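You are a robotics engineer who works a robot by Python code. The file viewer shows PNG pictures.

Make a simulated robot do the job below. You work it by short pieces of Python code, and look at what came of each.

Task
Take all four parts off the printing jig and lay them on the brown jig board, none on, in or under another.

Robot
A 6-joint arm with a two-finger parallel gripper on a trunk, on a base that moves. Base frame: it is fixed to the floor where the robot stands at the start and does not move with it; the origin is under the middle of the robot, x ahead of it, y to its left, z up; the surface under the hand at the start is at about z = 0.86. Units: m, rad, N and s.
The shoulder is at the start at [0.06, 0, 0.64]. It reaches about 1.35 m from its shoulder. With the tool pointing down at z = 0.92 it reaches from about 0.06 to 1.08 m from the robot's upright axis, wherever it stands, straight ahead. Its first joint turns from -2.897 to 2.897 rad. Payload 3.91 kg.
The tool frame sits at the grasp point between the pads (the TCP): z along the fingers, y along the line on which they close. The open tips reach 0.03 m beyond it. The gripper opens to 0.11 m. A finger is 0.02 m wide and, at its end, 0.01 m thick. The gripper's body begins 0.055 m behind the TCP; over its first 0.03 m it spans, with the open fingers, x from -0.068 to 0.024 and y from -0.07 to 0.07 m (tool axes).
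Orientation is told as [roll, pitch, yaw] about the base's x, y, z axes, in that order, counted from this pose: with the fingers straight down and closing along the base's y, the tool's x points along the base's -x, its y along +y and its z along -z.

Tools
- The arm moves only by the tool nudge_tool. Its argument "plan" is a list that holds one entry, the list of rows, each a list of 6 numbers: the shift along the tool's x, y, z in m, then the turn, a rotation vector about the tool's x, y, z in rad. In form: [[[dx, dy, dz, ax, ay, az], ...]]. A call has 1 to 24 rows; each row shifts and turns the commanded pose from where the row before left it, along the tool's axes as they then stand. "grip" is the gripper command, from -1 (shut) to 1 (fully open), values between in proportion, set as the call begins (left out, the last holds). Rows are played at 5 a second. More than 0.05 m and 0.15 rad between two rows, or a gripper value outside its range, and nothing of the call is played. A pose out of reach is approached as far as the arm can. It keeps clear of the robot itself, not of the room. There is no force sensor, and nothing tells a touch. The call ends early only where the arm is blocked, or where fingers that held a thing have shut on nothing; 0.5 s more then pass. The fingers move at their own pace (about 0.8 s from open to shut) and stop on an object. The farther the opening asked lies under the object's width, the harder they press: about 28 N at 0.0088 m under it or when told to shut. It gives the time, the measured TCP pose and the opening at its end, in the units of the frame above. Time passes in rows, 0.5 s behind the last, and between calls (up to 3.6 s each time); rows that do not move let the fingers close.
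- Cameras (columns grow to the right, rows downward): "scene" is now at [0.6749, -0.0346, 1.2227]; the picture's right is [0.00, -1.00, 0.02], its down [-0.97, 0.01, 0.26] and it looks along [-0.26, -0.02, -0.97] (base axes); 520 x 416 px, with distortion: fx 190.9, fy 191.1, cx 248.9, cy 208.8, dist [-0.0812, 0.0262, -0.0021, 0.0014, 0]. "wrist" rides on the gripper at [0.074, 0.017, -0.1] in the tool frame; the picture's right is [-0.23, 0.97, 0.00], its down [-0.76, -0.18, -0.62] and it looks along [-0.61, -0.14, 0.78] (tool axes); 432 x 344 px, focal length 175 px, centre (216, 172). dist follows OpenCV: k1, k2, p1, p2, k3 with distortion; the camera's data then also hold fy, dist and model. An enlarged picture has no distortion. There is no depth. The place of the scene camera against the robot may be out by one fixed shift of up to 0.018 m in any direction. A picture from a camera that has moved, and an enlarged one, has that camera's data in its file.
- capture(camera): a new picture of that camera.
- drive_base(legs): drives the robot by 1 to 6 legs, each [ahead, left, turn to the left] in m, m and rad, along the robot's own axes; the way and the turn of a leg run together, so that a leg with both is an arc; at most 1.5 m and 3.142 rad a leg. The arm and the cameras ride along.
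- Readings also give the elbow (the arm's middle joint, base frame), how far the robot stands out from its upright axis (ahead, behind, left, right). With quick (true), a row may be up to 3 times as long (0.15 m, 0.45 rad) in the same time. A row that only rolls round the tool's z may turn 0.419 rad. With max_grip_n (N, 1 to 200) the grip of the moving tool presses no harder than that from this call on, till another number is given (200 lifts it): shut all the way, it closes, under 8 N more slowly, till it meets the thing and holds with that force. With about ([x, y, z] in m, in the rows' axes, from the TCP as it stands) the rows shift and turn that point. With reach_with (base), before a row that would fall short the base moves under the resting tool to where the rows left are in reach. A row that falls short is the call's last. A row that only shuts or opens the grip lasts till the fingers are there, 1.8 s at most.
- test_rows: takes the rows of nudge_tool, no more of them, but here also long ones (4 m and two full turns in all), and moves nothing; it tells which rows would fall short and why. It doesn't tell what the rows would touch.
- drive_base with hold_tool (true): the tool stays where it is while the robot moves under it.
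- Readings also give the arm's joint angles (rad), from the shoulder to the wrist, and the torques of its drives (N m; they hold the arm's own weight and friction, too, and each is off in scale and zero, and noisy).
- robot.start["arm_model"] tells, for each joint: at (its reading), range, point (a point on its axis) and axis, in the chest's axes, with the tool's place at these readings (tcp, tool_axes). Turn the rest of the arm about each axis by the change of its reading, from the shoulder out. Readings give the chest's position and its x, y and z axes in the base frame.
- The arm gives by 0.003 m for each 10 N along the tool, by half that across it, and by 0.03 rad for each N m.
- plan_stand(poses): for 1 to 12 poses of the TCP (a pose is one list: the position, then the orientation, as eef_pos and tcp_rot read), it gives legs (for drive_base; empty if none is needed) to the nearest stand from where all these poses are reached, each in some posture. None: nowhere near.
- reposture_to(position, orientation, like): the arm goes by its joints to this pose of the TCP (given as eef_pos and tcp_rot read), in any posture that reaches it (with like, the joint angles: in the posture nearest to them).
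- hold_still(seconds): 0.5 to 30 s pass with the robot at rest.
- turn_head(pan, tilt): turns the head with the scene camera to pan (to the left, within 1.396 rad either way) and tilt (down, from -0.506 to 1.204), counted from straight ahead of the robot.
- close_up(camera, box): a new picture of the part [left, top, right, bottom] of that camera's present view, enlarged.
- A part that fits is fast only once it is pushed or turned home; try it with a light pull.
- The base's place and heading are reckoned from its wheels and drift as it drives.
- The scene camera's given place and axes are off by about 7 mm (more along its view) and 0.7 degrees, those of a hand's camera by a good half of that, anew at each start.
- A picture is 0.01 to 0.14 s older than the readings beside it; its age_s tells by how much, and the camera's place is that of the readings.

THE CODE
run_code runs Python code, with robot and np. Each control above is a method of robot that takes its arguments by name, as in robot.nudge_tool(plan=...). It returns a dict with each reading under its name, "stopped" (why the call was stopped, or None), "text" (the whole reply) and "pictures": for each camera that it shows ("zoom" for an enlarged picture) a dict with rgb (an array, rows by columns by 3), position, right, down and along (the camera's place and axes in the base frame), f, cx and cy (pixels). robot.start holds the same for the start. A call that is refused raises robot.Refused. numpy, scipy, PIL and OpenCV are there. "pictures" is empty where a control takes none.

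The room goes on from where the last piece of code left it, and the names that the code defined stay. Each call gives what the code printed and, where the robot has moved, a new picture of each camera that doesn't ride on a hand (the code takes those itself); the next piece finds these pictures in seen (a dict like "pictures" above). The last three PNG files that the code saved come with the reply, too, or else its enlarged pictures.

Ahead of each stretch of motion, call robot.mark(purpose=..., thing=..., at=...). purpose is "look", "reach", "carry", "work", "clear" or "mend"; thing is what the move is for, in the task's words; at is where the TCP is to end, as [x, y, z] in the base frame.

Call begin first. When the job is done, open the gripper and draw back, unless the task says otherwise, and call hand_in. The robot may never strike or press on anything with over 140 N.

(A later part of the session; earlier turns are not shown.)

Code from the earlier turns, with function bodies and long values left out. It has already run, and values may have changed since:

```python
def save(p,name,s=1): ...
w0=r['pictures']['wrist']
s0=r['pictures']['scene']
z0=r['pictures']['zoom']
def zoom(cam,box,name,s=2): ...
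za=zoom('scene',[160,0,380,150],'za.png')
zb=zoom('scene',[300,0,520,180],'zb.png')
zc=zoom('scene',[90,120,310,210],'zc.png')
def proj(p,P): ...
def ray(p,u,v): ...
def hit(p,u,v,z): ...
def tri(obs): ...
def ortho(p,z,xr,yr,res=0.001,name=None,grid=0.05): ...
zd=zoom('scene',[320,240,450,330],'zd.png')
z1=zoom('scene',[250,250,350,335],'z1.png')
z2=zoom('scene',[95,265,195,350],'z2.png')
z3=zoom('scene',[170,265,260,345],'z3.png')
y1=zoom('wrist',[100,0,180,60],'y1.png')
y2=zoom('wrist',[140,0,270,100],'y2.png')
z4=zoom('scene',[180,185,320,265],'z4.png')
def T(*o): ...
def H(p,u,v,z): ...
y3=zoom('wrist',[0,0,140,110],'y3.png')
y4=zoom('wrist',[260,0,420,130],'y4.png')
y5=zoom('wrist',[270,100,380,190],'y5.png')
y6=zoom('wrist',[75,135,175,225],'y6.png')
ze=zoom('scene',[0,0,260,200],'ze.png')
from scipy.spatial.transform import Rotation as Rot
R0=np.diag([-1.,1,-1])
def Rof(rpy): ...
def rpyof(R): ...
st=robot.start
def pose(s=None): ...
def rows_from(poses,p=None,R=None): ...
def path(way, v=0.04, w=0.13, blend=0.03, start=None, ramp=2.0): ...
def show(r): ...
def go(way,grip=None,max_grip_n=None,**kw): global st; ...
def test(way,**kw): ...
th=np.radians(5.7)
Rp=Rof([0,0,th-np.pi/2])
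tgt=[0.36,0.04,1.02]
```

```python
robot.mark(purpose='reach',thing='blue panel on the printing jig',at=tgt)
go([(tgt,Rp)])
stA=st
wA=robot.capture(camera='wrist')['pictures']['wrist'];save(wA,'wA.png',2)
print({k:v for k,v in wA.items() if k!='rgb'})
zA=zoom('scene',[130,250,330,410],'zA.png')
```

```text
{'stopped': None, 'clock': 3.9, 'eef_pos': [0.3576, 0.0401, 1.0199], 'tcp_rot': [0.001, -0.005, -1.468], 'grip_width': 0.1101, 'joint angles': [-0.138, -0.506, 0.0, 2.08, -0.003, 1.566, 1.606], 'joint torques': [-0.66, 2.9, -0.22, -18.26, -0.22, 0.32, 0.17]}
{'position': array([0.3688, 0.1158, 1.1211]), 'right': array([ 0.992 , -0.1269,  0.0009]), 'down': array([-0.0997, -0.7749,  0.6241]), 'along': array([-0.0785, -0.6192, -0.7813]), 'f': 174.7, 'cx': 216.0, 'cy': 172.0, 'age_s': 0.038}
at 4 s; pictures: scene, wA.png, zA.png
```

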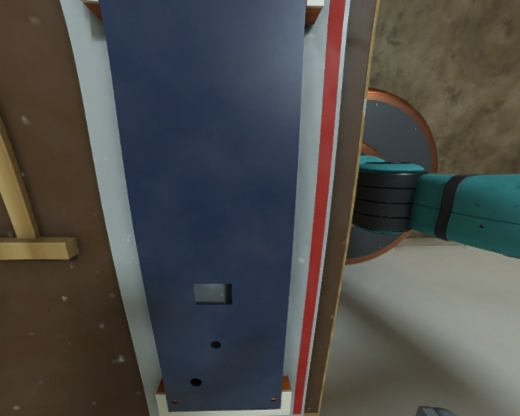

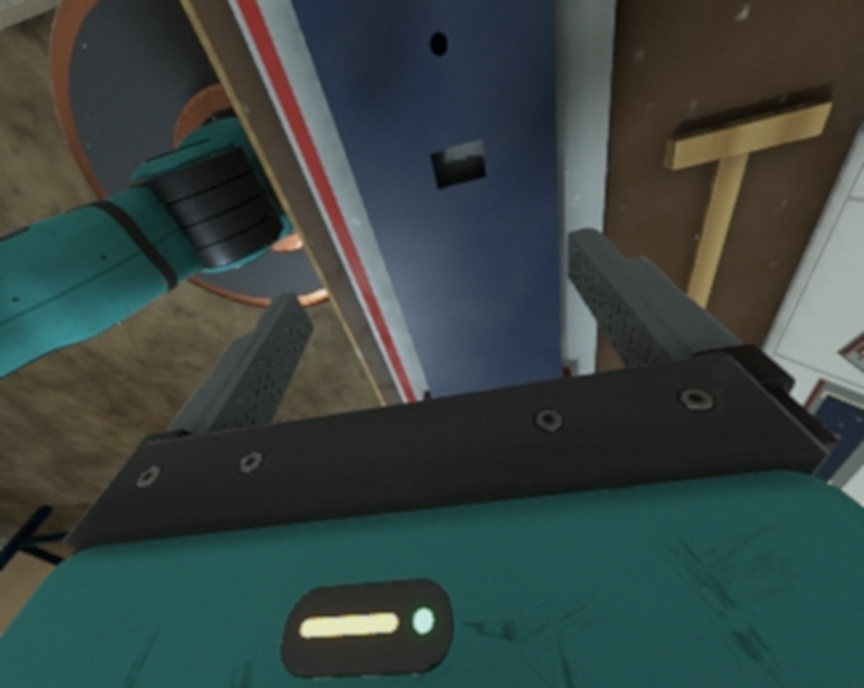

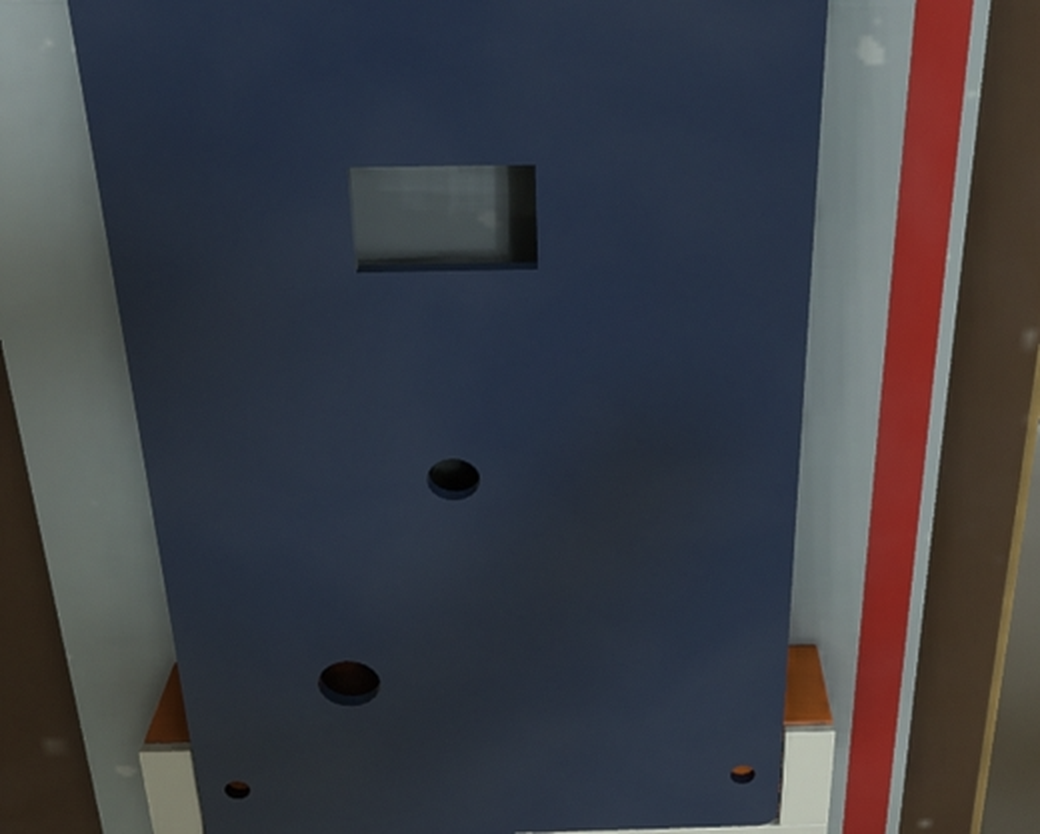

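```python
sA=seen['scene'];print({k:v for k,v in sA.items() if k!='rgb'});print(stA['text'])
for s,p in ((robot.start,s0),(stA,sA)):
    P,R=pose(s);print(R.T@(p['position']-P),R.T@p['right'],R.T@p['down'],R.T@p['along'])
print('win',T((z3,296,412),(zA,357,272)))
print('win',T((z3,391,404),(zA,349,167)))
print('win',T((z3,414,521),(zA,536,165)))
print('win',T((z3,320,530),(zA,538,269)))
print('hole',T((z2,394,310),(zA,237,790)))
print('hole',T((z2,507,667),(zA,742,775)))
print('nest',T((z2,428,235),(zA,141,751)))
print('nest',T((z2,572,721),(zA,834,729)))
zA2=zoom('scene',[0,140,160,300],'zA2.png')
zA3=zoom('scene',[50,0,390,200],'zA3.png')
yA=zoom('wrist',[180,0,430,150],'yA.png')
```

```text
{'position': array([ 0.3638, -0.0385,  1.0309]), 'right': array([-0.9945, -0.1021,  0.0253]), 'down': array([-0.0923,  0.9623,  0.2559]), 'along': array([-0.0505,  0.2521, -0.9664]), 'f': 190.9, 'cx': 248.9, 'cy': 208.8, 'fy': 191.1, 'dist': array([-0.0812,  0.0262, -0.0021,  0.0014,  0.    ]), 'model': 'radial', 'age_s': 0.029}
clock: 3.9
eef_pos: [0.3576, 0.0401, 1.0199]
tcp_rot: [0.001, -0.005, -1.468]
grip_width: 0.1101
joint angles: [-0.138, -0.506, 0.0, 2.08, -0.003, 1.566, 1.606]
joint torques: [-0.66, 2.9, -0.22, -18.26, -0.22, 0.32, 0.17]
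elbow: [-0.185, -0.0303, 1.1785]
joints allow a turn about the tool's z of: [1.396, -4.538]
robot x, y, heading: [-0.0038, 0.0007, -0.001]
stands out: [0.43, 0.305, 0.305, 0.305]
chest position: [0.0607, -0.0, 0.6396]
chest axes: [[1.0, 0.0, -0.0006], [0.0, 1.0, 0.0001], [0.0006, -0.0001, 1.0]]
head pan, tilt: [-0.026, 0.262]
[-0.0785 -0.0029 -0.0107] [-0.0013 -0.9997 -0.0248] [ 0.966   0.0051 -0.2584] [ 0.2584 -0.0244  0.9657]
[-0.0789 -0.0019 -0.0106] [ 0.0004 -0.9997 -0.0263] [ 0.9654  0.0072 -0.2607] [ 0.2608 -0.0253  0.9651]
win (array([0.3909, 0.0733, 0.91  ]), array([0., 0.]))
win (array([0.3926, 0.0539, 0.9103]), array([0., 0.]))
win (array([0.3643, 0.0508, 0.911 ]), array([0.0001, 0.0001]))
win (array([0.3624, 0.0702, 0.9107]), array([0.0003, 0.0003]))
hole (array([0.4103, 0.1955, 0.9092]), array([0.0004, 0.0004]))
hole (array([0.3136, 0.1846, 0.9105]), array([0.0009, 0.0009]))
nest (array([0.4283, 0.186 , 0.9087]), array([0., 0.]))
nest (array([0.2973, 0.1719, 0.9103]), array([0.0012, 0.0012]))
at 4 s; pictures: zA2.png, zA3.png, yA.png
```

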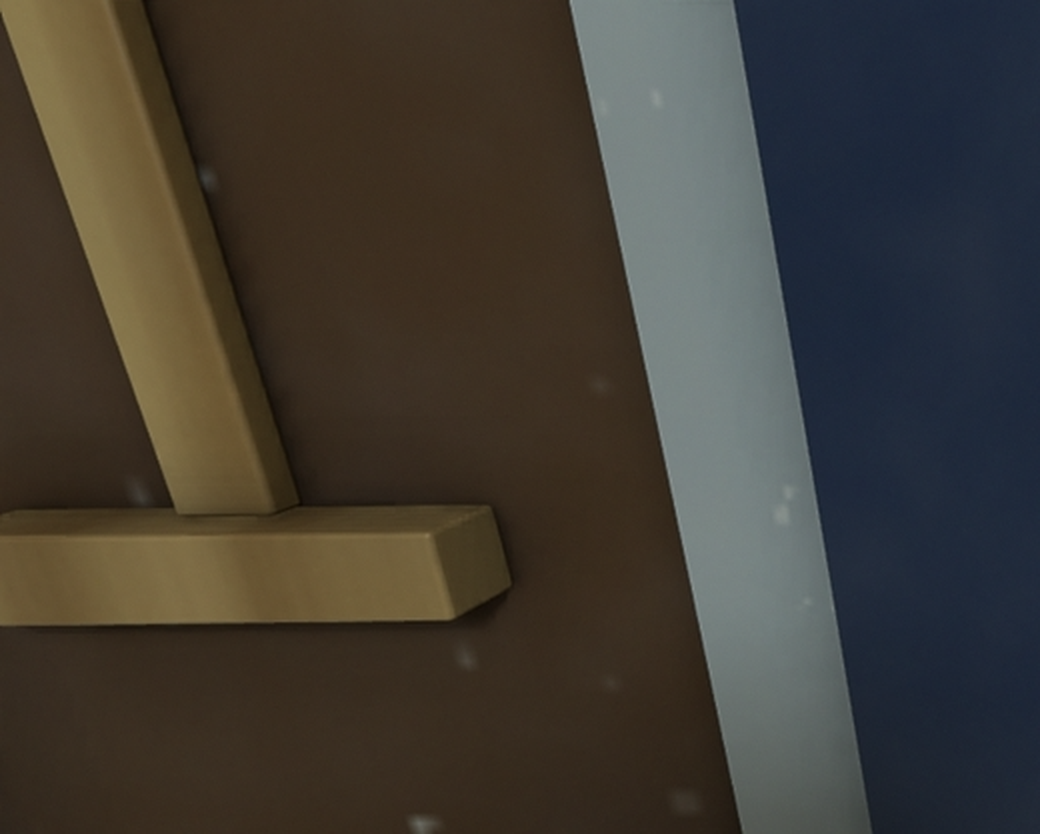

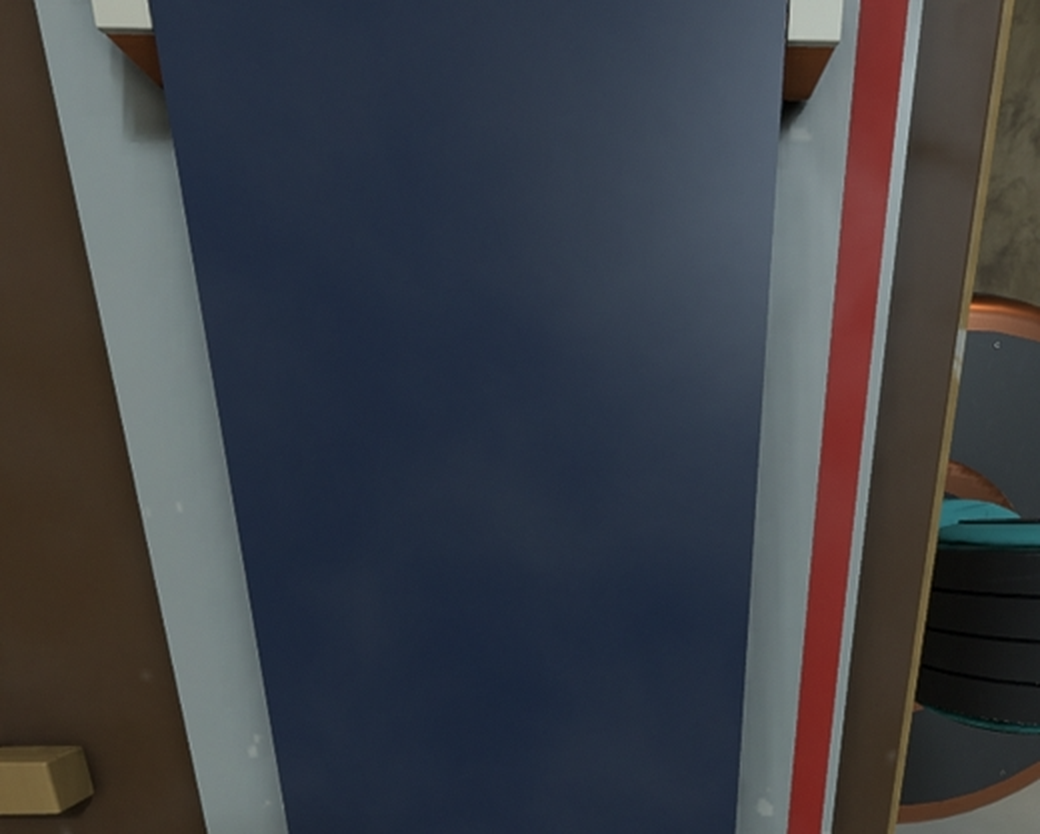

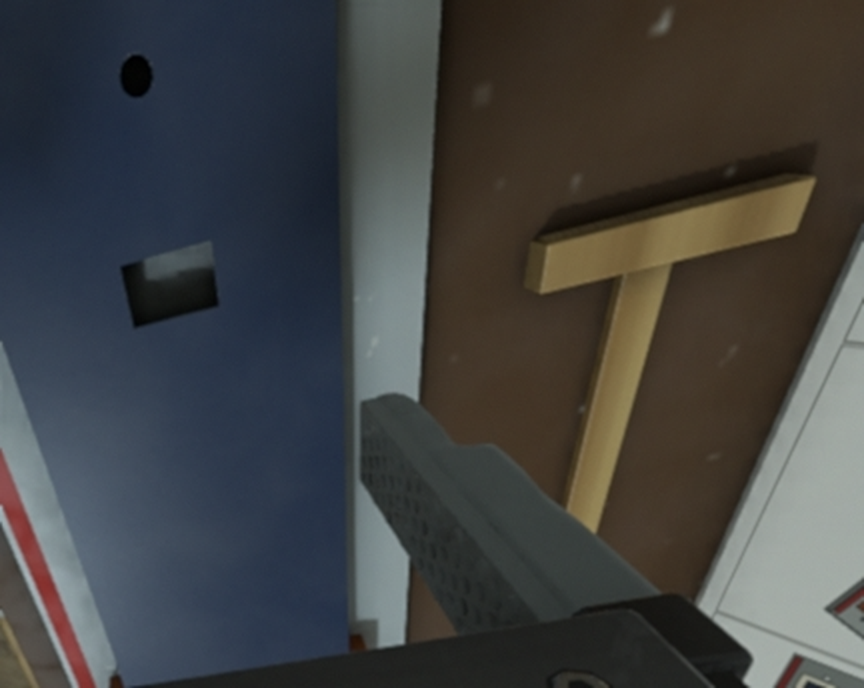

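```python
from scipy.optimize import least_squares
for p in (s0,z0,z1,z2,z3,z4,zd,za,zb,zc,ze,sA,zA,zA2,zA3): p['cam']=0
for p in (w0,y1,y2,y3,y4,y5,y6,wA,yA): p['cam']=1
OBS={
'win1':[(z3,296,412),(zA,357,272),(yA,211,241)],
'win2':[(z3,391,404),(zA,349,167),(yA,219,307)],
'win3':[(z3,414,521),(zA,536,165),(yA,134,328)],
'win4':[(z3,320,530),(zA,538,269),(yA,121,266)],
'shole':[(z2,784,446),(zA,454,479),(yA,136,76)],
'bhole':[(z2,547,387),(zA,349,683)],
'mh1':[(z2,394,310),(zA,237,790)],
'mh2':[(z2,507,667),(zA,742,775)],
'nL_far_in':[(z2,428,235),(zA,141,751)],
'nL_near_in':[(z2,571,721),(zA,834,729)],
'HLnl':[(z4,137,608),(y2,751,48),(zA2,449,620),(yA,545,243)],
'HLnr':[(z4,196,602),(y2,693,76),(zA2,430,534),(yA,540,294)],
'HLfl':[(z4,83,320),(y2,806,381),(yA,816,178)],
'HLfr':[(z4,146,313),(y2,757,402),(yA,797,232)],
'sa':[(z4,86,553),(y2,805,84),(zA2,466,657),(yA,576,182)],
'sb':[(z4,295,649),(y2,592,9),(zA2,599,384),(yA,453,358)],
'sd':[(z4,511,212),(y2,490,546),(yA,713,457)],
'se':[(z4,329,267),(y2,615,463),(yA,729,355)],
'sf':[(z4,555,488),(y2,393,292)],
'sg':[(z4,958,539),(y2,42,336),(y1,499,547)],
'sh':[(z1,753,135),(y1,148,275)],
'si':[(zd,660,141),(w0,106,131)],
'sj':[(z2,251,31),(zA2,685,802),(yA,482,94)],
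'js':[(z3,505,109),(zA2,782,515),(yA,375,343)],
'nR_far_in':[(z1,386,235),(y1,545,47),(zA3,97,27)],
'nR_near_in':[(z1,417,752),(zA3,840,41)],
'nR_far_out':[(z1,556,218),(y1,354,148)],
'jig_fr':[(z1,694,70),(y1,297,402)],
'HRnr':[(z4,956,523),(y2,61,372)],
'HRfr':[(z4,948,228),(y2,190,630)],
'sheet_bl':[(s0,291,400),(w0,605,115)],
'sheet_br':[(s0,745,351),(w0,266,243)],
'sheet1':[(s0,405,297),(w0,503,265)],
'sheet2':[(s0,640,272),(w0,381,304)],
}
BOARD=['sa','sb','sd','se','sf','sg','sh','si','sj']
CAL=np.zeros((2,6))
def cor(p,cal=None):
    c=(CAL if cal is None else cal)[p['cam']]
    M=np.c_[p['right'],p['down'],p['along']];M2=M@Rot.from_rotvec(c[3:]).as_matrix()
    q=dict(p);q['position']=p['position']+M@c[:3];q['right'],q['down'],q['along']=M2.T;return q
def bundle(verbose=True):
    global CAL,PT
    names=list(OBS);X0=np.array([T(*OBS[n])[0] for n in names])
    def res(x):
        cal=x[:12].reshape(2,6);X=x[12:].reshape(-1,3);r=[];cache={}
        for n,P in zip(names,X):
            for p,u,v in OBS[n]:
                if id(p) not in cache: cache[id(p)]=cor(p,cal)
                sg=np.hypot(0.6,p['f']*0.0012)
                r+=list((proj(cache[id(p)],P[None])[0]-[u/2,v/2])/sg)
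        zb=np.array([X[names.index(n)][2] for n in BOARD]);r+=list((zb-zb.mean())/0.0005)
        r+=list(cal[0,:3]/0.01)+list(cal[0,3:]/0.01)+list(cal[1,:3]/0.003)+list(cal[1,3:]/0.006)
        return np.array(r)
    s=least_squares(res,np.r_[CAL.ravel(),X0.ravel()],loss='soft_l1',x_scale=0.01)
    CAL=s.x[:12].reshape(2,6);PT=dict(zip(names,s.x[12:].reshape(-1,3)))
    sd=np.sqrt(np.diag(np.linalg.inv(s.jac.T@s.jac)))
    print('rms',np.sqrt(np.mean(s.fun**2)),np.abs(s.fun).max());print(CAL);print(sd[:12])
    if verbose:
        for i,n in enumerate(names):print(n,PT[n],sd[12+3*i:15+3*i])
bundle()
D=lambda a,b:np.linalg.norm(PT[a]-PT[b])
print(D('win1','win2'),D('win3','win4'),D('win2','win3'),D('mh1','mh2'),D('nL_far_in','nL_near_in'),D('nR_far_in','nR_near_in'))
z=PT['win1'][2]
a=H(cor(z1),513,266,z);b=H(cor(z1),529,707,z);c=H(cor(z2),318,288,z);d=H(cor(z2),453,699,z)
print(z,a,b,c,d,np.linalg.norm(a-b),np.linalg.norm(c-d),np.linalg.norm(a-c),np.linalg.norm(b-d))
P,R=pose(robot.start)
for p,pts in ((y5,[(121,124),(119,295)]),(y6,[(603,83),(679,221)])):
    q=cor(p)
    for u,v in pts:
        o=R.T@(q['position']-P);dd=R.T@ray(q,u/2,v/2);print(o+dd*(0.03-o[2])/dd[2])
```

```text
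rms 18.52629021861081 259.0961450498994
[[ 0.0016 -0.0032  0.0014  0.0068 -0.004  -0.0031]
 [ 0.0029  0.0082  0.0026  0.0115 -0.0172 -0.001 ]]
[0.0014 0.0019 0.0049 0.0026 0.0025 0.0062 0.0012 0.0035 0.0039 0.0028
 0.0048 0.0049]
win1 [0.3912 0.0746 0.9018] [0.0008 0.0009 0.0051]
win2 [0.3931 0.0547 0.902 ] [0.0009 0.0009 0.0051]
win3 [0.3635 0.0518 0.9018] [0.001  0.0011 0.0051]
win4 [0.3616 0.0715 0.9019] [0.0009 0.0011 0.0051]
shole [0.3726 0.1176 0.9014] [0.0008 0.001  0.0051]
bhole [0.3896 0.1679 0.902 ] [0.0008 0.001  0.005 ]
mh1 [0.4106 0.1983 0.902 ] [0.0008 0.0009 0.005 ]
mh2 [0.3111 0.1878 0.9019] [0.0012 0.0015 0.0051]
nL_far_in [0.4291 0.1885 0.902 ] [0.0008 0.0011 0.0051]
nL_near_in [0.2942 0.1755 0.901 ] [0.0012 0.0017 0.0051]
HLnl [0.5067 0.0556 0.8863] [0.0007 0.0006 0.0051]
HLnr [0.5082 0.0401 0.8859] [0.0007 0.0006 0.0051]
HLfl [0.5856 0.0638 0.8864] [0.0007 0.0007 0.0051]
HLfr [0.5874 0.0484 0.8865] [0.0008 0.0008 0.0051]
sa [0.5171 0.0712 0.8743] [0.0006 0.0005 0.0051]
sb [0.488  0.0163 0.8743] [0.0009 0.0007 0.0051]
sd [ 0.6097 -0.0429  0.8737] [0.0012 0.001  0.0051]
se [0.5955 0.0034 0.8739] [0.001  0.0008 0.0051]
sf [ 0.5348 -0.0547  0.8741] [0.0013 0.0008 0.0051]
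sg [ 0.5195 -0.165   0.8741] [0.0019 0.0011 0.0051]
sh [ 0.4678 -0.2073  0.874 ] [0.0022 0.0015 0.0051]
si [ 0.4963 -0.3731  0.874 ] [0.0033 0.0017 0.0051]
sj [0.4807 0.0996 0.8742] [0.0006 0.0005 0.0051]
js [0.4516 0.031  0.8866] [0.0008 0.0007 0.0051]
nR_far_in [ 0.462  -0.1175  0.9015] [0.0016 0.0011 0.0051]
nR_near_in [ 0.3263 -0.1321  0.9007] [0.0019 0.0016 0.0051]
nR_far_out [ 0.4655 -0.1534  0.9011] [0.0019 0.0012 0.0053]
jig_fr [ 0.4916 -0.186   0.8866] [0.0021 0.0014 0.0053]
HRnr [ 0.5296 -0.159   0.887 ] [0.0019 0.0012 0.0054]
HRfr [ 0.6087 -0.1493  0.8903] [0.0018 0.0014 0.0055]
sheet_bl [0.6069 0.1476 0.8814] [0.0009 0.0022 0.0066]
sheet_br [ 0.6513 -0.2719  0.8771] [0.0028 0.0044 0.008 ]
sheet1 [0.6897 0.0112 1.0006] [0.0013 0.0016 0.0061]
sheet2 [ 0.7032 -0.1175  1.0048] [0.002  0.0026 0.007 ]
0.02000111293032619 0.01976287970452546 0.029726190128253574 0.10000589987646552 0.13548702713882163 0.13651778592310584
0.9018318491966397 [ 0.4546 -0.1446  0.9018] [ 0.3399 -0.1565  0.9018] [0.4164 0.214  0.9018] [0.3015 0.202  0.9018] 0.11537819096867004 0.11549413150817102 0.36064578791323443 0.3605650065700713
[0.0044 0.0573 0.03  ]
[-0.0152  0.057   0.03  ]
[ 0.0049 -0.0591  0.03  ]
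[-0.015 -0.059  0.03 ]
at 4 s; pictures: none, as the robot has not moved
```

```python
OBS['sj']=[(zA2,685,802),(yA,482,94)]
CAL=np.zeros((2,6))
bundle()
def resid(thr=1.0):
    for n in OBS:
        for p,u,v in OBS[n]:
            e=proj(cor(p),PT[n][None])[0]-[u/2,v/2]
            if np.abs(e).max()>thr: print(n,p['cam'],p['f'],(u,v),e)
resid()
def rep():
    print(D('win1','win2'),D('win3','win4'),D('win2','win3'),D('mh1','mh2'),D('nL_far_in','nL_near_in'),D('nR_far_in','nR_near_in'))
    z=PT['win1'][2]
    a=H(cor(z1),513,266,z);b=H(cor(z1),529,707,z);c=H(cor(z2),318,288,z);d=H(cor(z2),453,699,z)
    print(z,a,b,c,d,np.linalg.norm(a-b),np.linalg.norm(c-d),np.linalg.norm(a-c),np.linalg.norm(b-d))
    P,R=pose(robot.start)
    for p,pts in ((y5,[(121,124),(119,295)]),(y6,[(603,83),(679,221)])):
        q=cor(p)
        for u,v in pts:
            o=R.T@(q['position']-P);dd=R.T@ray(q,u/2,v/2);print(o+dd*(0.03-o[2])/dd[2])
rep()
```

```text
rms 0.8425832603252361 3.6766171657289197
[[ 0.0014 -0.0031  0.0014  0.0071 -0.0036 -0.0028]
 [ 0.0032  0.0081  0.0026  0.0114 -0.0179 -0.0011]]
[0.0014 0.0019 0.0049 0.0026 0.0025 0.0062 0.0012 0.0034 0.0039 0.0027
 0.0047 0.0049]
win1 [0.3914 0.0746 0.9019] [0.0008 0.0009 0.0051]
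win2 [0.3932 0.0547 0.9021] [0.0009 0.0009 0.0051]
win3 [0.3637 0.0519 0.9019] [0.001  0.0011 0.0051]
win4 [0.3618 0.0715 0.902 ] [0.0009 0.0011 0.0051]
shole [0.3728 0.1176 0.9015] [0.0008 0.001  0.0051]
bhole [0.3898 0.1679 0.902 ] [0.0008 0.001  0.005 ]
mh1 [0.4108 0.1983 0.9021] [0.0008 0.0009 0.005 ]
mh2 [0.3114 0.1878 0.902 ] [0.0012 0.0015 0.0051]
nL_far_in [0.4292 0.1885 0.902 ] [0.0008 0.001  0.0051]
nL_near_in [0.2944 0.1755 0.901 ] [0.0012 0.0017 0.0051]
HLnl [0.5068 0.0556 0.8864] [0.0007 0.0006 0.0051]
HLnr [0.5083 0.0401 0.8859] [0.0007 0.0006 0.0051]
HLfl [0.5855 0.0638 0.8864] [0.0007 0.0007 0.0051]
HLfr [0.5874 0.0484 0.8866] [0.0008 0.0008 0.0051]
sa [0.5172 0.0713 0.8743] [0.0006 0.0005 0.0051]
sb [0.4881 0.0164 0.8743] [0.0009 0.0007 0.0051]
sd [ 0.6096 -0.0428  0.8737] [0.0012 0.001  0.0051]
se [0.5954 0.0034 0.8738] [0.001  0.0008 0.0051]
sf [ 0.5348 -0.0546  0.874 ] [0.0013 0.0008 0.0051]
sg [ 0.5194 -0.1649  0.8741] [0.0019 0.0011 0.0051]
sh [ 0.4677 -0.2073  0.8739] [0.0022 0.0015 0.0051]
si [ 0.4961 -0.3732  0.8739] [0.0033 0.0017 0.0051]
sj [0.4812 0.0995 0.8738] [0.0006 0.0005 0.0051]
js [0.4517 0.0311 0.8867] [0.0008 0.0007 0.0051]
nR_far_in [ 0.4621 -0.1173  0.9017] [0.0016 0.0011 0.0051]
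nR_near_in [ 0.3265 -0.1319  0.901 ] [0.0019 0.0016 0.0051]
nR_far_out [ 0.4655 -0.1532  0.9012] [0.0019 0.0012 0.0053]
jig_fr [ 0.4915 -0.1859  0.8867] [0.0021 0.0014 0.0053]
HRnr [ 0.5296 -0.1589  0.8871] [0.0019 0.0012 0.0054]
HRfr [ 0.6087 -0.1491  0.8904] [0.0018 0.0013 0.0055]
sheet_bl [0.607  0.1476 0.8815] [0.0009 0.0021 0.0066]
sheet_br [ 0.6512 -0.2719  0.8772] [0.0028 0.0044 0.008 ]
sheet1 [0.6897 0.0114 1.0007] [0.0012 0.0016 0.006 ]
sheet2 [ 0.7031 -0.1173  1.0049] [0.002  0.0026 0.007 ]
win1 0 915.3 (296, 412) [-1.0113  0.3409]
shole 0 839.1 (784, 446) [-1.1464 -0.6355]
nL_far_in 0 839.1 (428, 235) [-0.8927  1.2398]
nL_near_in 0 839.1 (571, 721) [ 0.442  -1.5381]
HLnl 0 695.7 (137, 608) [-1.0075  0.0553]
HLnl 1 580.5 (751, 48) [-1.6629  0.4364]
HLnl 1 301.9 (545, 243) [1.986  1.0735]
HLfl 0 695.7 (83, 320) [-1.0748 -0.9014]
HLfl 1 580.5 (806, 381) [-1.5472 -1.1121]
HLfr 0 695.7 (146, 313) [-1.6772 -1.082 ]
HLfr 1 580.5 (757, 402) [-1.6551 -1.1574]
sa 1 580.5 (805, 84) [-1.9147  0.8517]
sb 1 580.5 (592, 9) [-1.2474  0.7529]
sd 1 580.5 (490, 546) [-0.5612 -1.2547]
sd 1 301.9 (713, 457) [1.1307 0.3071]
sh 0 869.6 (753, 135) [2.8841 0.6621]
sh 1 943.4 (148, 275) [ 1.8902 -0.2036]
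si 1 174.7 (106, 131) [ 2.053  -0.2951]
jig_fr 0 869.6 (694, 70) [1.4466 0.0025]
jig_fr 1 943.4 (297, 402) [ 1.1077 -0.4629]
sheet1 1 174.7 (503, 265) [-2.3367 -0.1244]
sheet2 1 174.7 (381, 304) [-2.1891  0.3574]
0.01998451864769943 0.019752394918104998 0.02970252730008901 0.0999436630203189 0.1354162002375177 0.1363396980710922
0.9019295466737964 [ 0.4546 -0.1445  0.9019] [ 0.3399 -0.1564  0.9019] [0.4166 0.214  0.9019] [0.3018 0.2019 0.9019] 0.11532961539979605 0.1153853750874744 0.36043308463206886 0.36032469618819823
[0.0044 0.0575 0.03  ]
[-0.0152  0.0572  0.03  ]
[ 0.0049 -0.0588  0.03  ]
[-0.015  -0.0587  0.03  ]
at 4 s; pictures: none, as the robot has not moved
```

```python
f1=zoom('wrist',[265,105,335,160],'f1.png');f1['cam']=1
f2=zoom('wrist',[105,138,175,193],'f2.png');f2['cam']=1
zw=zoom('scene',[172,260,256,328],'zw.png');zw['cam']=0
```

```text
at 4 s; pictures: f1.png, f2.png, zw.png
```

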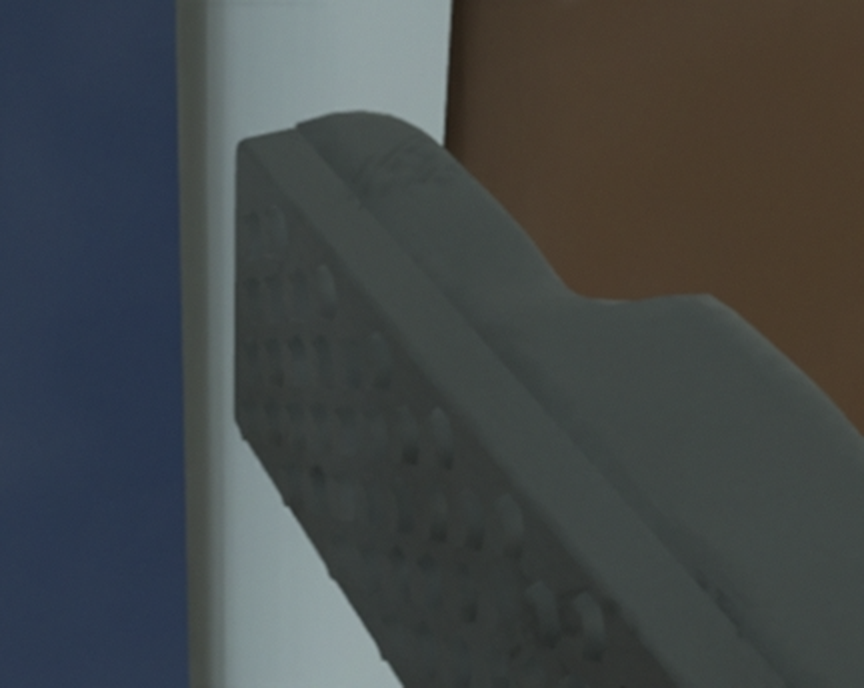

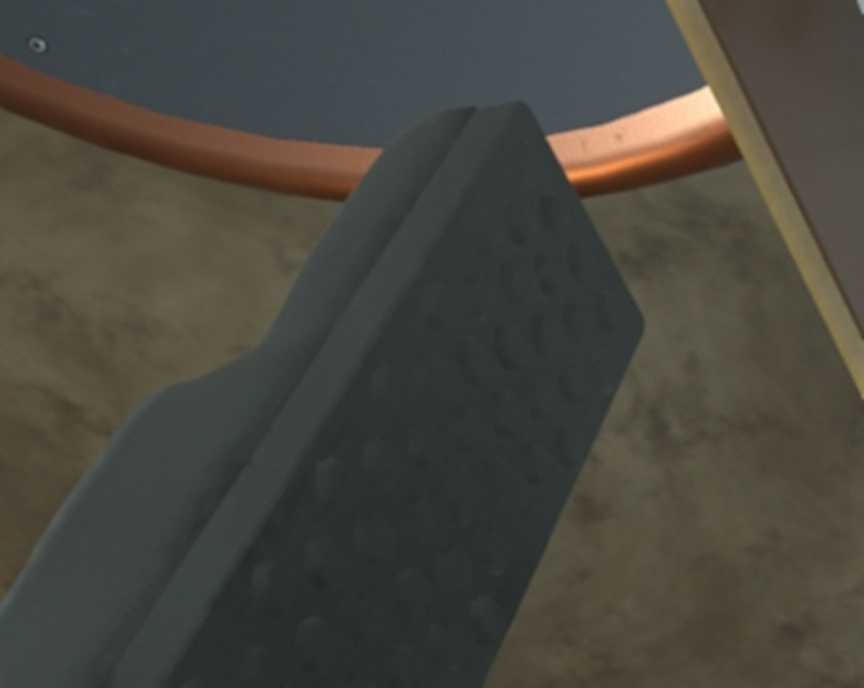

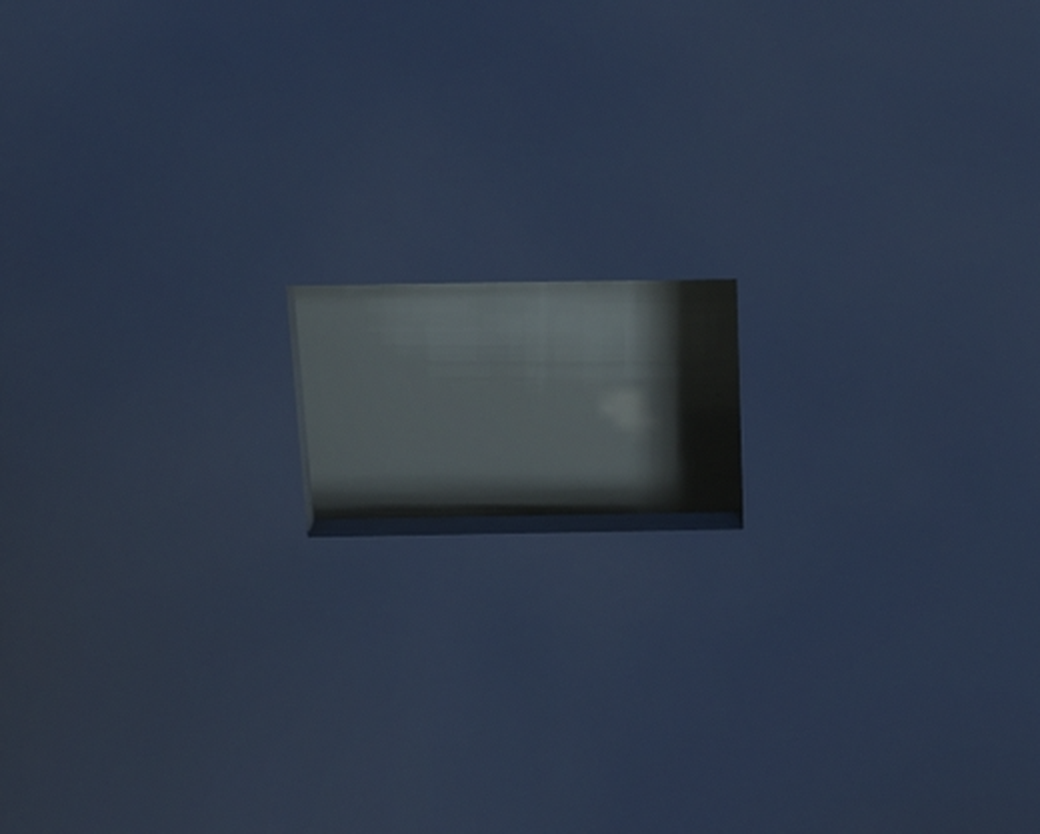

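```python
for p in (s0,z0,z1,z2,z3,z4,zd,za,zb,zc,ze,w0,y1,y2,y3,y4,y5,y6): p['st']=0
for p in (sA,zA,zA2,zA3,wA,yA,f1,f2,zw): p['st']=1
STS=[robot.start,stA]
for n,o in (('win1',(307,537)),('win2',(287,286)),('win3',(737,279)),('win4',(743,528))): OBS[n].append((zw,*o))
FING=[(f1,238,141,1,1),(f1,235,421,-1,1),(f2,524,100,1,-1),(f2,646,325,-1,-1)]
CAL=np.zeros((2,7));DST=np.zeros((2,6));FT=np.array([0.0095,0.027])
def cor(p,cal=None,dst=None):
    c=(CAL if cal is None else cal)[p['cam']];dst=DST if dst is None else dst
    M=np.c_[p['right'],p['down'],p['along']];M2=M@Rot.from_rotvec(c[3:6]).as_matrix();o=p['position']+M@c[:3]
    k=p.get('st',99)
    if k<len(dst):
        P=np.array(STS[k]['eef_pos']);dR=Rot.from_rotvec(dst[k,3:]).as_matrix();o=P+dst[k,:3]+dR@(o-P);M2=dR@M2
    q=dict(p);q['position']=o;q['right'],q['down'],q['along']=M2.T;q['f']=p['f']*(1+c[6])
    if 'fy' in p:q['fy']=p['fy']*(1+c[6])
    return q
def bundle(verbose=True):
    global CAL,PT,DST,FT
    names=list(OBS);X0=np.array([T(*OBS[n])[0] for n in names]);ns=len(STS);n0=16+6*ns
    PS=[pose(s) for s in STS]
    def res(x):
        cal=x[:14].reshape(2,7);ft=x[14:16];dst=x[16:n0].reshape(-1,6);X=x[n0:].reshape(-1,3);r=[];cache={}
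        def C(p):
            if id(p) not in cache: cache[id(p)]=cor(p,cal,dst)
            return cache[id(p)]
        for n,P in zip(names,X):
            for p,u,v in OBS[n]:
                sg=np.hypot(0.6,p['f']*0.0008)
                r+=list((proj(C(p),P[None])[0]-[u/2,v/2])/sg)
        for p,u,v,sx,sy in FING:
            k=p['st'];P,R=PS[k];q=P+R@np.array([sx*ft[0],sy*STS[k]['grip_width']/2,ft[1]])
            r+=list((proj(cor(p,cal,dst[:0]),q[None])[0]-[u/2,v/2])/(p['f']*0.003))
        zb=np.array([X[names.index(n)][2] for n in BOARD]);r+=list((zb-zb.mean())/0.0005)
        r+=list(cal[0,:3]/0.01)+list(cal[0,3:6]/0.01)+list(cal[1,:3]/0.003)+list(cal[1,3:6]/0.006)+list(cal[:,6]/0.01)
        r+=list(dst[:,:3].ravel()/0.0006)+list(dst[:,3:].ravel()/0.002)+[(ft[0]-0.01)/0.002,(ft[1]-0.03)/0.003]
        return np.array(r)
    d0=np.zeros((ns,6));d0[:len(DST)]=DST
    s=least_squares(res,np.r_[CAL.ravel(),FT,d0.ravel(),X0.ravel()],loss='soft_l1',x_scale=0.01,max_nfev=40)
    CAL=s.x[:14].reshape(2,7);FT=s.x[14:16];DST=s.x[16:n0].reshape(-1,6);PT=dict(zip(names,s.x[n0:].reshape(-1,3)))
    sd=np.sqrt(np.diag(np.linalg.inv(s.jac.T@s.jac)))
    print('rms',np.sqrt(np.mean(s.fun**2)),np.abs(s.fun).max());print(CAL);print(sd[:16]);print('finger',FT);print(DST)
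    if verbose:
        for i,n in enumerate(names):print(n,PT[n],sd[n0+3*i:n0+3+3*i])
bundle();resid();rep()
```

```text
rms 0.6482140827424482 3.646639533391177
[[ 0.0023 -0.008   0.0114  0.0132 -0.0004 -0.007  -0.0239]
 [ 0.0024  0.0032  0.007  -0.0009 -0.0171 -0.0058 -0.0058]]
[0.0005 0.0014 0.0034 0.0024 0.0023 0.0035 0.0032 0.0006 0.0022 0.0028
 0.0033 0.0035 0.0026 0.005  0.0003 0.0034]
finger [0.0095 0.028 ]
[[-0.0003 -0.0001  0.0001 -0.0008  0.0003 -0.0002]
 [ 0.0003  0.0001 -0.0001 -0.0002  0.0003  0.0007]]
win1 [0.3907 0.0733 0.8912] [0.0007 0.0007 0.0038]
win2 [0.3927 0.053  0.8915] [0.0007 0.0008 0.0038]
win3 [0.3625 0.0499 0.8912] [0.0008 0.0008 0.0038]
win4 [0.3604 0.07   0.8911] [0.0008 0.0008 0.0038]
shole [0.3714 0.1171 0.8906] [0.0008 0.0007 0.0038]
bhole [0.3885 0.1689 0.8907] [0.0009 0.0009 0.0038]
mh1 [0.4098 0.2001 0.8907] [0.0009 0.001  0.0038]
mh2 [0.3081 0.1891 0.8907] [0.0012 0.0011 0.0038]
nL_far_in [0.4287 0.1901 0.8907] [0.0009 0.0011 0.0038]
nL_near_in [0.2908 0.1764 0.8899] [0.0013 0.0012 0.0038]
HLnl [0.5085 0.0543 0.8753] [0.0008 0.0008 0.0038]
HLnr [0.5101 0.0385 0.8748] [0.0008 0.0008 0.0038]
HLfl [0.5887 0.063  0.8755] [0.001  0.0009 0.0038]
HLfr [0.5907 0.0474 0.8759] [0.001  0.0009 0.0038]
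sa [0.5191 0.0703 0.8631] [0.0008 0.0008 0.0038]
sb [0.4897 0.0141 0.8633] [0.0008 0.0008 0.0038]
sd [ 0.614  -0.0457  0.8629] [0.0012 0.001  0.0039]
se [0.5992 0.0015 0.8629] [0.0011 0.001  0.0039]
sf [ 0.5374 -0.058   0.8629] [0.001  0.001  0.0039]
sg [ 0.5222 -0.1706  0.863 ] [0.0012 0.0014 0.0039]
sh [ 0.4697 -0.2139  0.8629] [0.0013 0.0017 0.0039]
si [ 0.4991 -0.3852  0.8629] [0.002  0.0028 0.0039]
sj [0.482  0.0988 0.8628] [0.0008 0.0008 0.0039]
js [0.4524 0.0292 0.8757] [0.0007 0.0008 0.0038]
nR_far_in [ 0.4636 -0.1219  0.891 ] [0.0009 0.0012 0.0038]
nR_near_in [ 0.3255 -0.1375  0.8907] [0.0011 0.0015 0.0038]
nR_far_out [ 0.4673 -0.1585  0.891 ] [0.0011 0.0013 0.004 ]
jig_fr [ 0.4938 -0.192   0.8758] [0.0012 0.0016 0.004 ]
HRnr [ 0.5323 -0.1648  0.8754] [0.0012 0.0015 0.0041]
HRfr [ 0.613  -0.155   0.8774] [0.0014 0.0015 0.0042]
sheet_bl [0.6102 0.1485 0.8703] [0.0013 0.0021 0.0054]
sheet_br [ 0.6576 -0.2818  0.8642] [0.0021 0.0052 0.0079]
sheet1 [0.6942 0.0106 0.9902] [0.0014 0.0014 0.005 ]
sheet2 [ 0.7084 -0.1205  0.9956] [0.0018 0.0025 0.0062]
HLnl 1 301.9 (545, 243) [1.5579 0.969 ]
HLfr 0 695.7 (146, 313) [-1.0465 -0.4762]
si 1 174.7 (106, 131) [ 1.2393 -0.0031]
sheet1 1 174.7 (503, 265) [-2.2466 -0.1317]
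sheet2 1 174.7 (381, 304) [-1.8649  0.3574]
0.020421122148903747 0.020256244763851607 0.03040568300735062 0.1022398815457962 0.13859186567366605 0.13896341645688148
0.8912241144763551 [ 0.4558 -0.1502  0.8912] [ 0.3386 -0.1629  0.8912] [0.4161 0.2156 0.8912] [0.2993 0.2028 0.8912] 0.11795156405621426 0.117558705127819 0.36793688346628556 0.36788227129101125
[0.0074 0.055  0.03  ]
[-0.0115  0.0549  0.03  ]
[ 0.0072 -0.0571  0.03  ]
[-0.0121 -0.0571  0.03  ]
at 4 s; pictures: none, as the robot has not moved
```

```python
d_=PT['nL_far_in']-PT['nR_far_in'];th=np.arctan2(-d_[0],d_[1]);print(np.degrees(th))
d_=PT['nL_near_in']-PT['nR_near_in'];print(np.degrees(np.arctan2(-d_[0],d_[1])))
th=np.radians(6.3);F=np.array([np.cos(th),np.sin(th),0]);L=np.array([-np.sin(th),np.cos(th),0]);Z=np.array([0,0,1.])
def B(P): P=np.asarray(P);return np.array([P@F,P@L,P[2]])
def Wd(f,l,z): return f*F+l*L+z*Z
def orthoB(p,z,xr,yr,res=0.001,name=None,grid=0.05):
    q=dict(cor(p))
    for k in ('position','right','down','along'): q[k]=B(q[k])
    return ortho(q,z,xr,yr,res,name,grid)
orthoB(s0,0.863,(0.22,0.9),(-0.6,0.35),0.001,'o.png')
orthoB(w0,0.863,(0.22,0.9),(-0.6,0.35),0.001,'ow.png')
for n in PT: print(n,B(PT[n]))
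zb_=0.863
print('block far bottom',B(H(cor(zd),131,339,zb_)),B(H(cor(zd),803,267,zb_)),'near',B(H(cor(zd),128,480,zb_)))
print('board right',B(H(cor(zd),791,668,zb_)),B(H(cor(zd),901,0,zb_)),B(H(cor(y6),367,263,zb_)))
print('board far left',B(H(cor(y5),741,166,zb_)),B(H(cor(y5),567,217,zb_)))
print('board near left',B(H(cor(z2),327,790,zb_)))
for n,(p,u,v) in dict(a=(z1,513,266),b=(z1,529,707),c=(z2,318,288),d=(z2,453,699)).items():print(n,B(H(cor(p),u,v,0.891)))
```

```text
6.383673513271785
6.314149258016303
win1 [0.3964 0.03   0.8912]
win2 [0.3962 0.0096 0.8915]
win3 [0.3658 0.0098 0.8912]
win4 [0.3659 0.0301 0.8911]
shole [0.382  0.0756 0.8906]
bhole [0.4047 0.1253 0.8907]
mh1 [0.4293 0.1539 0.8907]
mh2 [0.327  0.1541 0.8907]
nL_far_in [0.447  0.1419 0.8907]
nL_near_in [0.3084 0.1434 0.8899]
HLnl [ 0.5114 -0.0018  0.8753]
HLnr [ 0.5113 -0.0177  0.8748]
HLfl [ 0.5921 -0.0019  0.8755]
HLfr [ 0.5923 -0.0177  0.8759]
sa [0.5236 0.0129 0.8631]
sb [ 0.4883 -0.0397  0.8633]
sd [ 0.6053 -0.1128  0.8629]
se [ 0.5958 -0.0643  0.8629]
sf [ 0.5278 -0.1166  0.8629]
sg [ 0.5003 -0.2269  0.863 ]
sh [ 0.4434 -0.2641  0.8629]
si [ 0.4538 -0.4377  0.8629]
sj [0.49   0.0453 0.8628]
js [ 0.4529 -0.0206  0.8757]
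nR_far_in [ 0.4475 -0.172   0.891 ]
nR_near_in [ 0.3085 -0.1724  0.8907]
nR_far_out [ 0.4471 -0.2088  0.891 ]
jig_fr [ 0.4697 -0.245   0.8758]
HRnr [ 0.511  -0.2222  0.8754]
HRfr [ 0.5923 -0.2214  0.8774]
sheet_bl [0.6228 0.0807 0.8703]
sheet_br [ 0.6227 -0.3522  0.8642]
sheet1 [ 0.6911 -0.0657  0.9902]
sheet2 [ 0.6909 -0.1975  0.9956]
block far bottom [ 0.4075 -0.287   0.863 ] [ 0.408  -0.4846  0.863 ] near [ 0.3586 -0.2868  0.863 ]
board right [ 0.2612 -0.5009  0.863 ] [ 0.49   -0.5006  0.863 ] [ 0.7419 -0.5041  0.863 ]
board far left [0.8279 0.2311 0.863 ] [0.8287 0.1769 0.863 ]
board near left [0.2629 0.2342 0.863 ]
a [ 0.4364 -0.1994  0.891 ]
b [ 0.3184 -0.1992  0.891 ]
c [0.4371 0.1688 0.891 ]
d [0.3195 0.169  0.891 ]
at 4 s; pictures: o.png, ow.png
```

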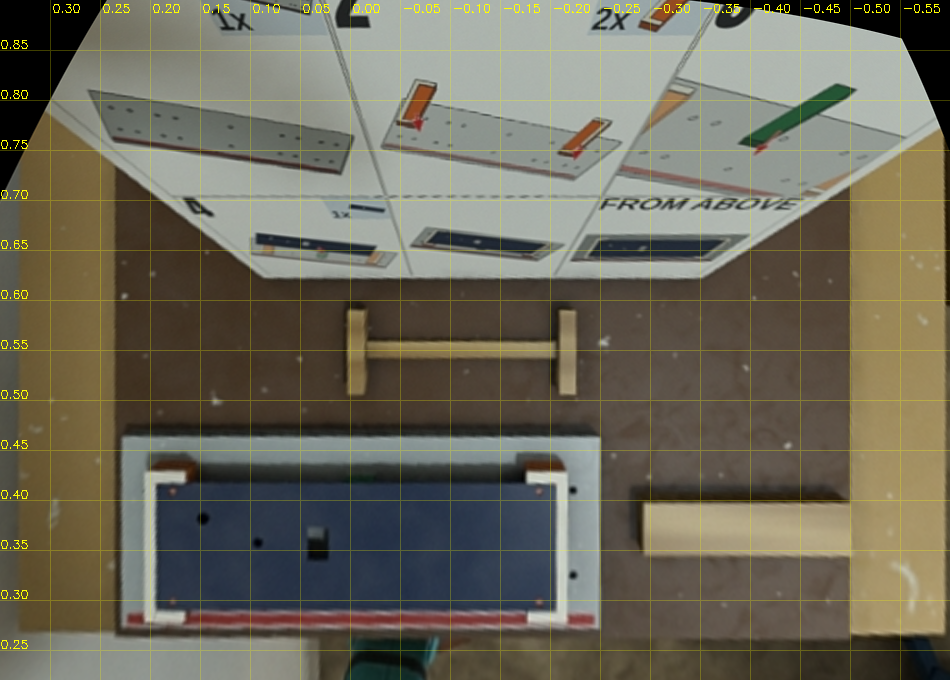

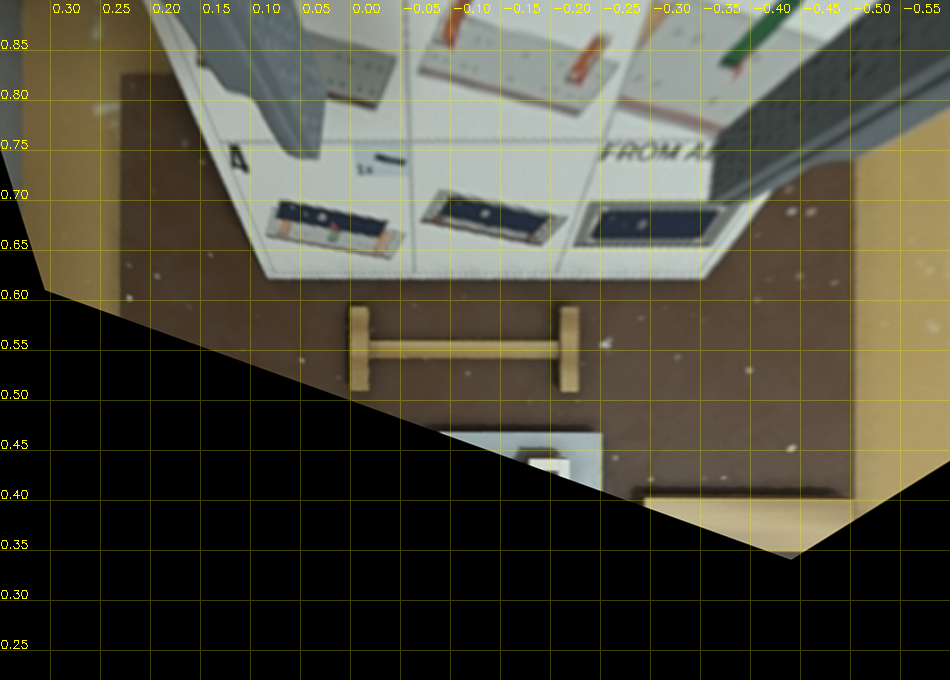

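```python
al=np.radians(35)
Rg=np.c_[np.cos(al)*L-np.sin(al)*Z,F,-np.cos(al)*Z-np.sin(al)*L];print(np.linalg.det(Rg))
CORN=np.array([0.0095,0,0.028])
g=Wd(0.3425,0.0225,0.8842)-Rg@CORN
pre=g+0.028*Z
print(g,pre)
r=robot.test_rows(plan=[rows_from(path([(pre,Rg)],v=0.03,w=0.1))]);print(r['text'])
if 'every row' in r['text']:
    robot.mark(purpose='reach',thing='blue panel on the printing jig',at=list(map(float,g)))
    go([(pre,Rg)],grip=0.2,v=0.03,w=0.1)
    STS.append(st)
    print(pose()[0]-pre,Rot.from_matrix(pose()[1]@Rg.T).as_rotvec())
def cap(cam,name=None,box=None,s=2):
    p=robot.capture(camera=cam)['pictures'][cam] if box is None else robot.close_up(camera=cam,box=box)['pictures']['zoom']
    p['cam']=int(cam=='wrist')
    if STS[-1] is st:p['st']=len(STS)-1
    if name:save(p,name,s)
    return p
wB=cap('wrist','wB.png');sB=cap('scene','sB.png')
```

```text
1.0
[0.3371 0.0682 0.9126] [0.3371 0.0682 0.9406]
every row is in reach
{'stopped': None, 'clock': 6.1, 'eef_pos': [0.339, 0.0687, 0.941], 'tcp_rot': [0.0, -0.606, -1.46], 'grip_width': 0.0665, 'joint angles': [-0.609, -0.457, 0.0, 2.262, -0.525, 1.646, 2.115], 'joint torques': [-1.17, 0.71, -0.94, -18.13, -0.93, 0.78, 0.14]}
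[0.0019 0.0005 0.0004] [0.0048 0.0005 0.0008]
at 6 s; pictures: scene, wB.png, sB.png
```

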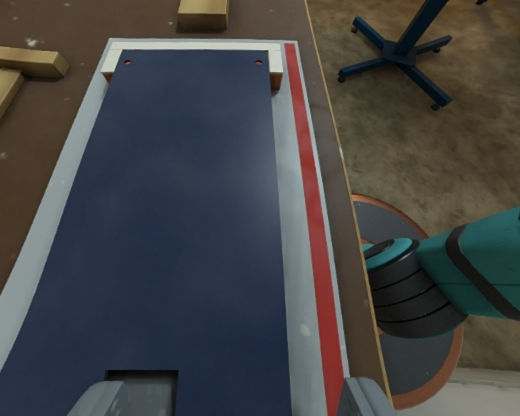

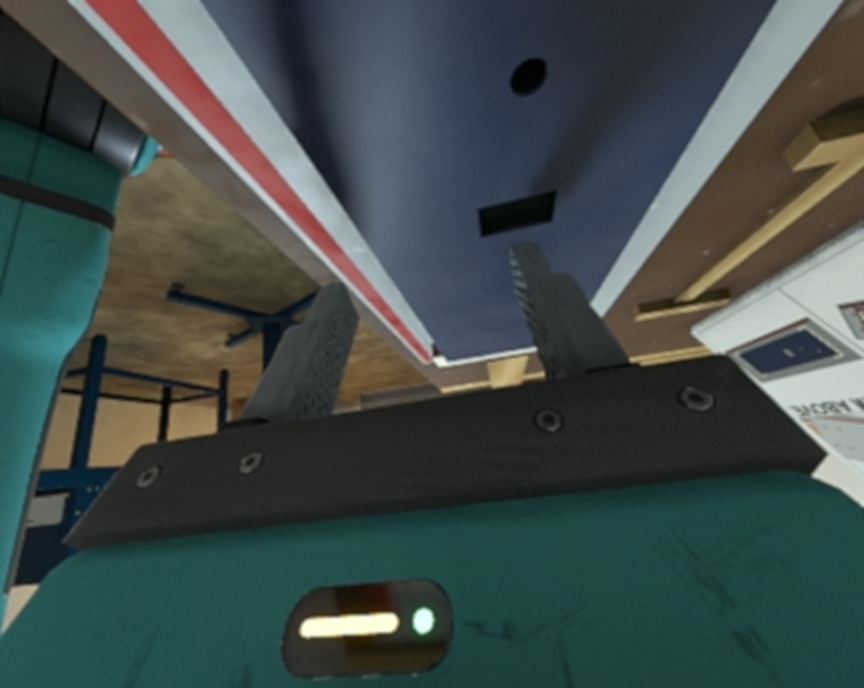

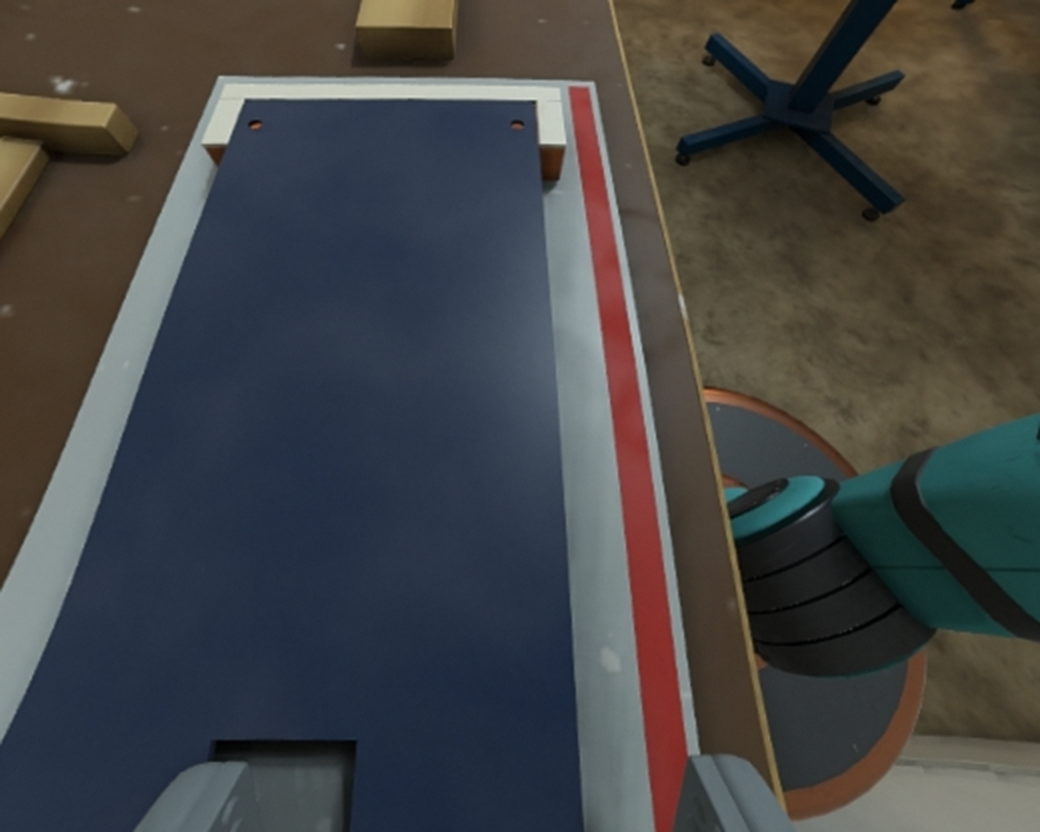

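```python
zB=cap('scene','zB.png',[60,300,400,416])
zB2=cap('scene','zB2.png',[20,0,310,130])
yB=cap('wrist','yB.png',[150,70,300,170])
```

```text
at 6 s; pictures: zB.png, zB2.png, yB.png
```

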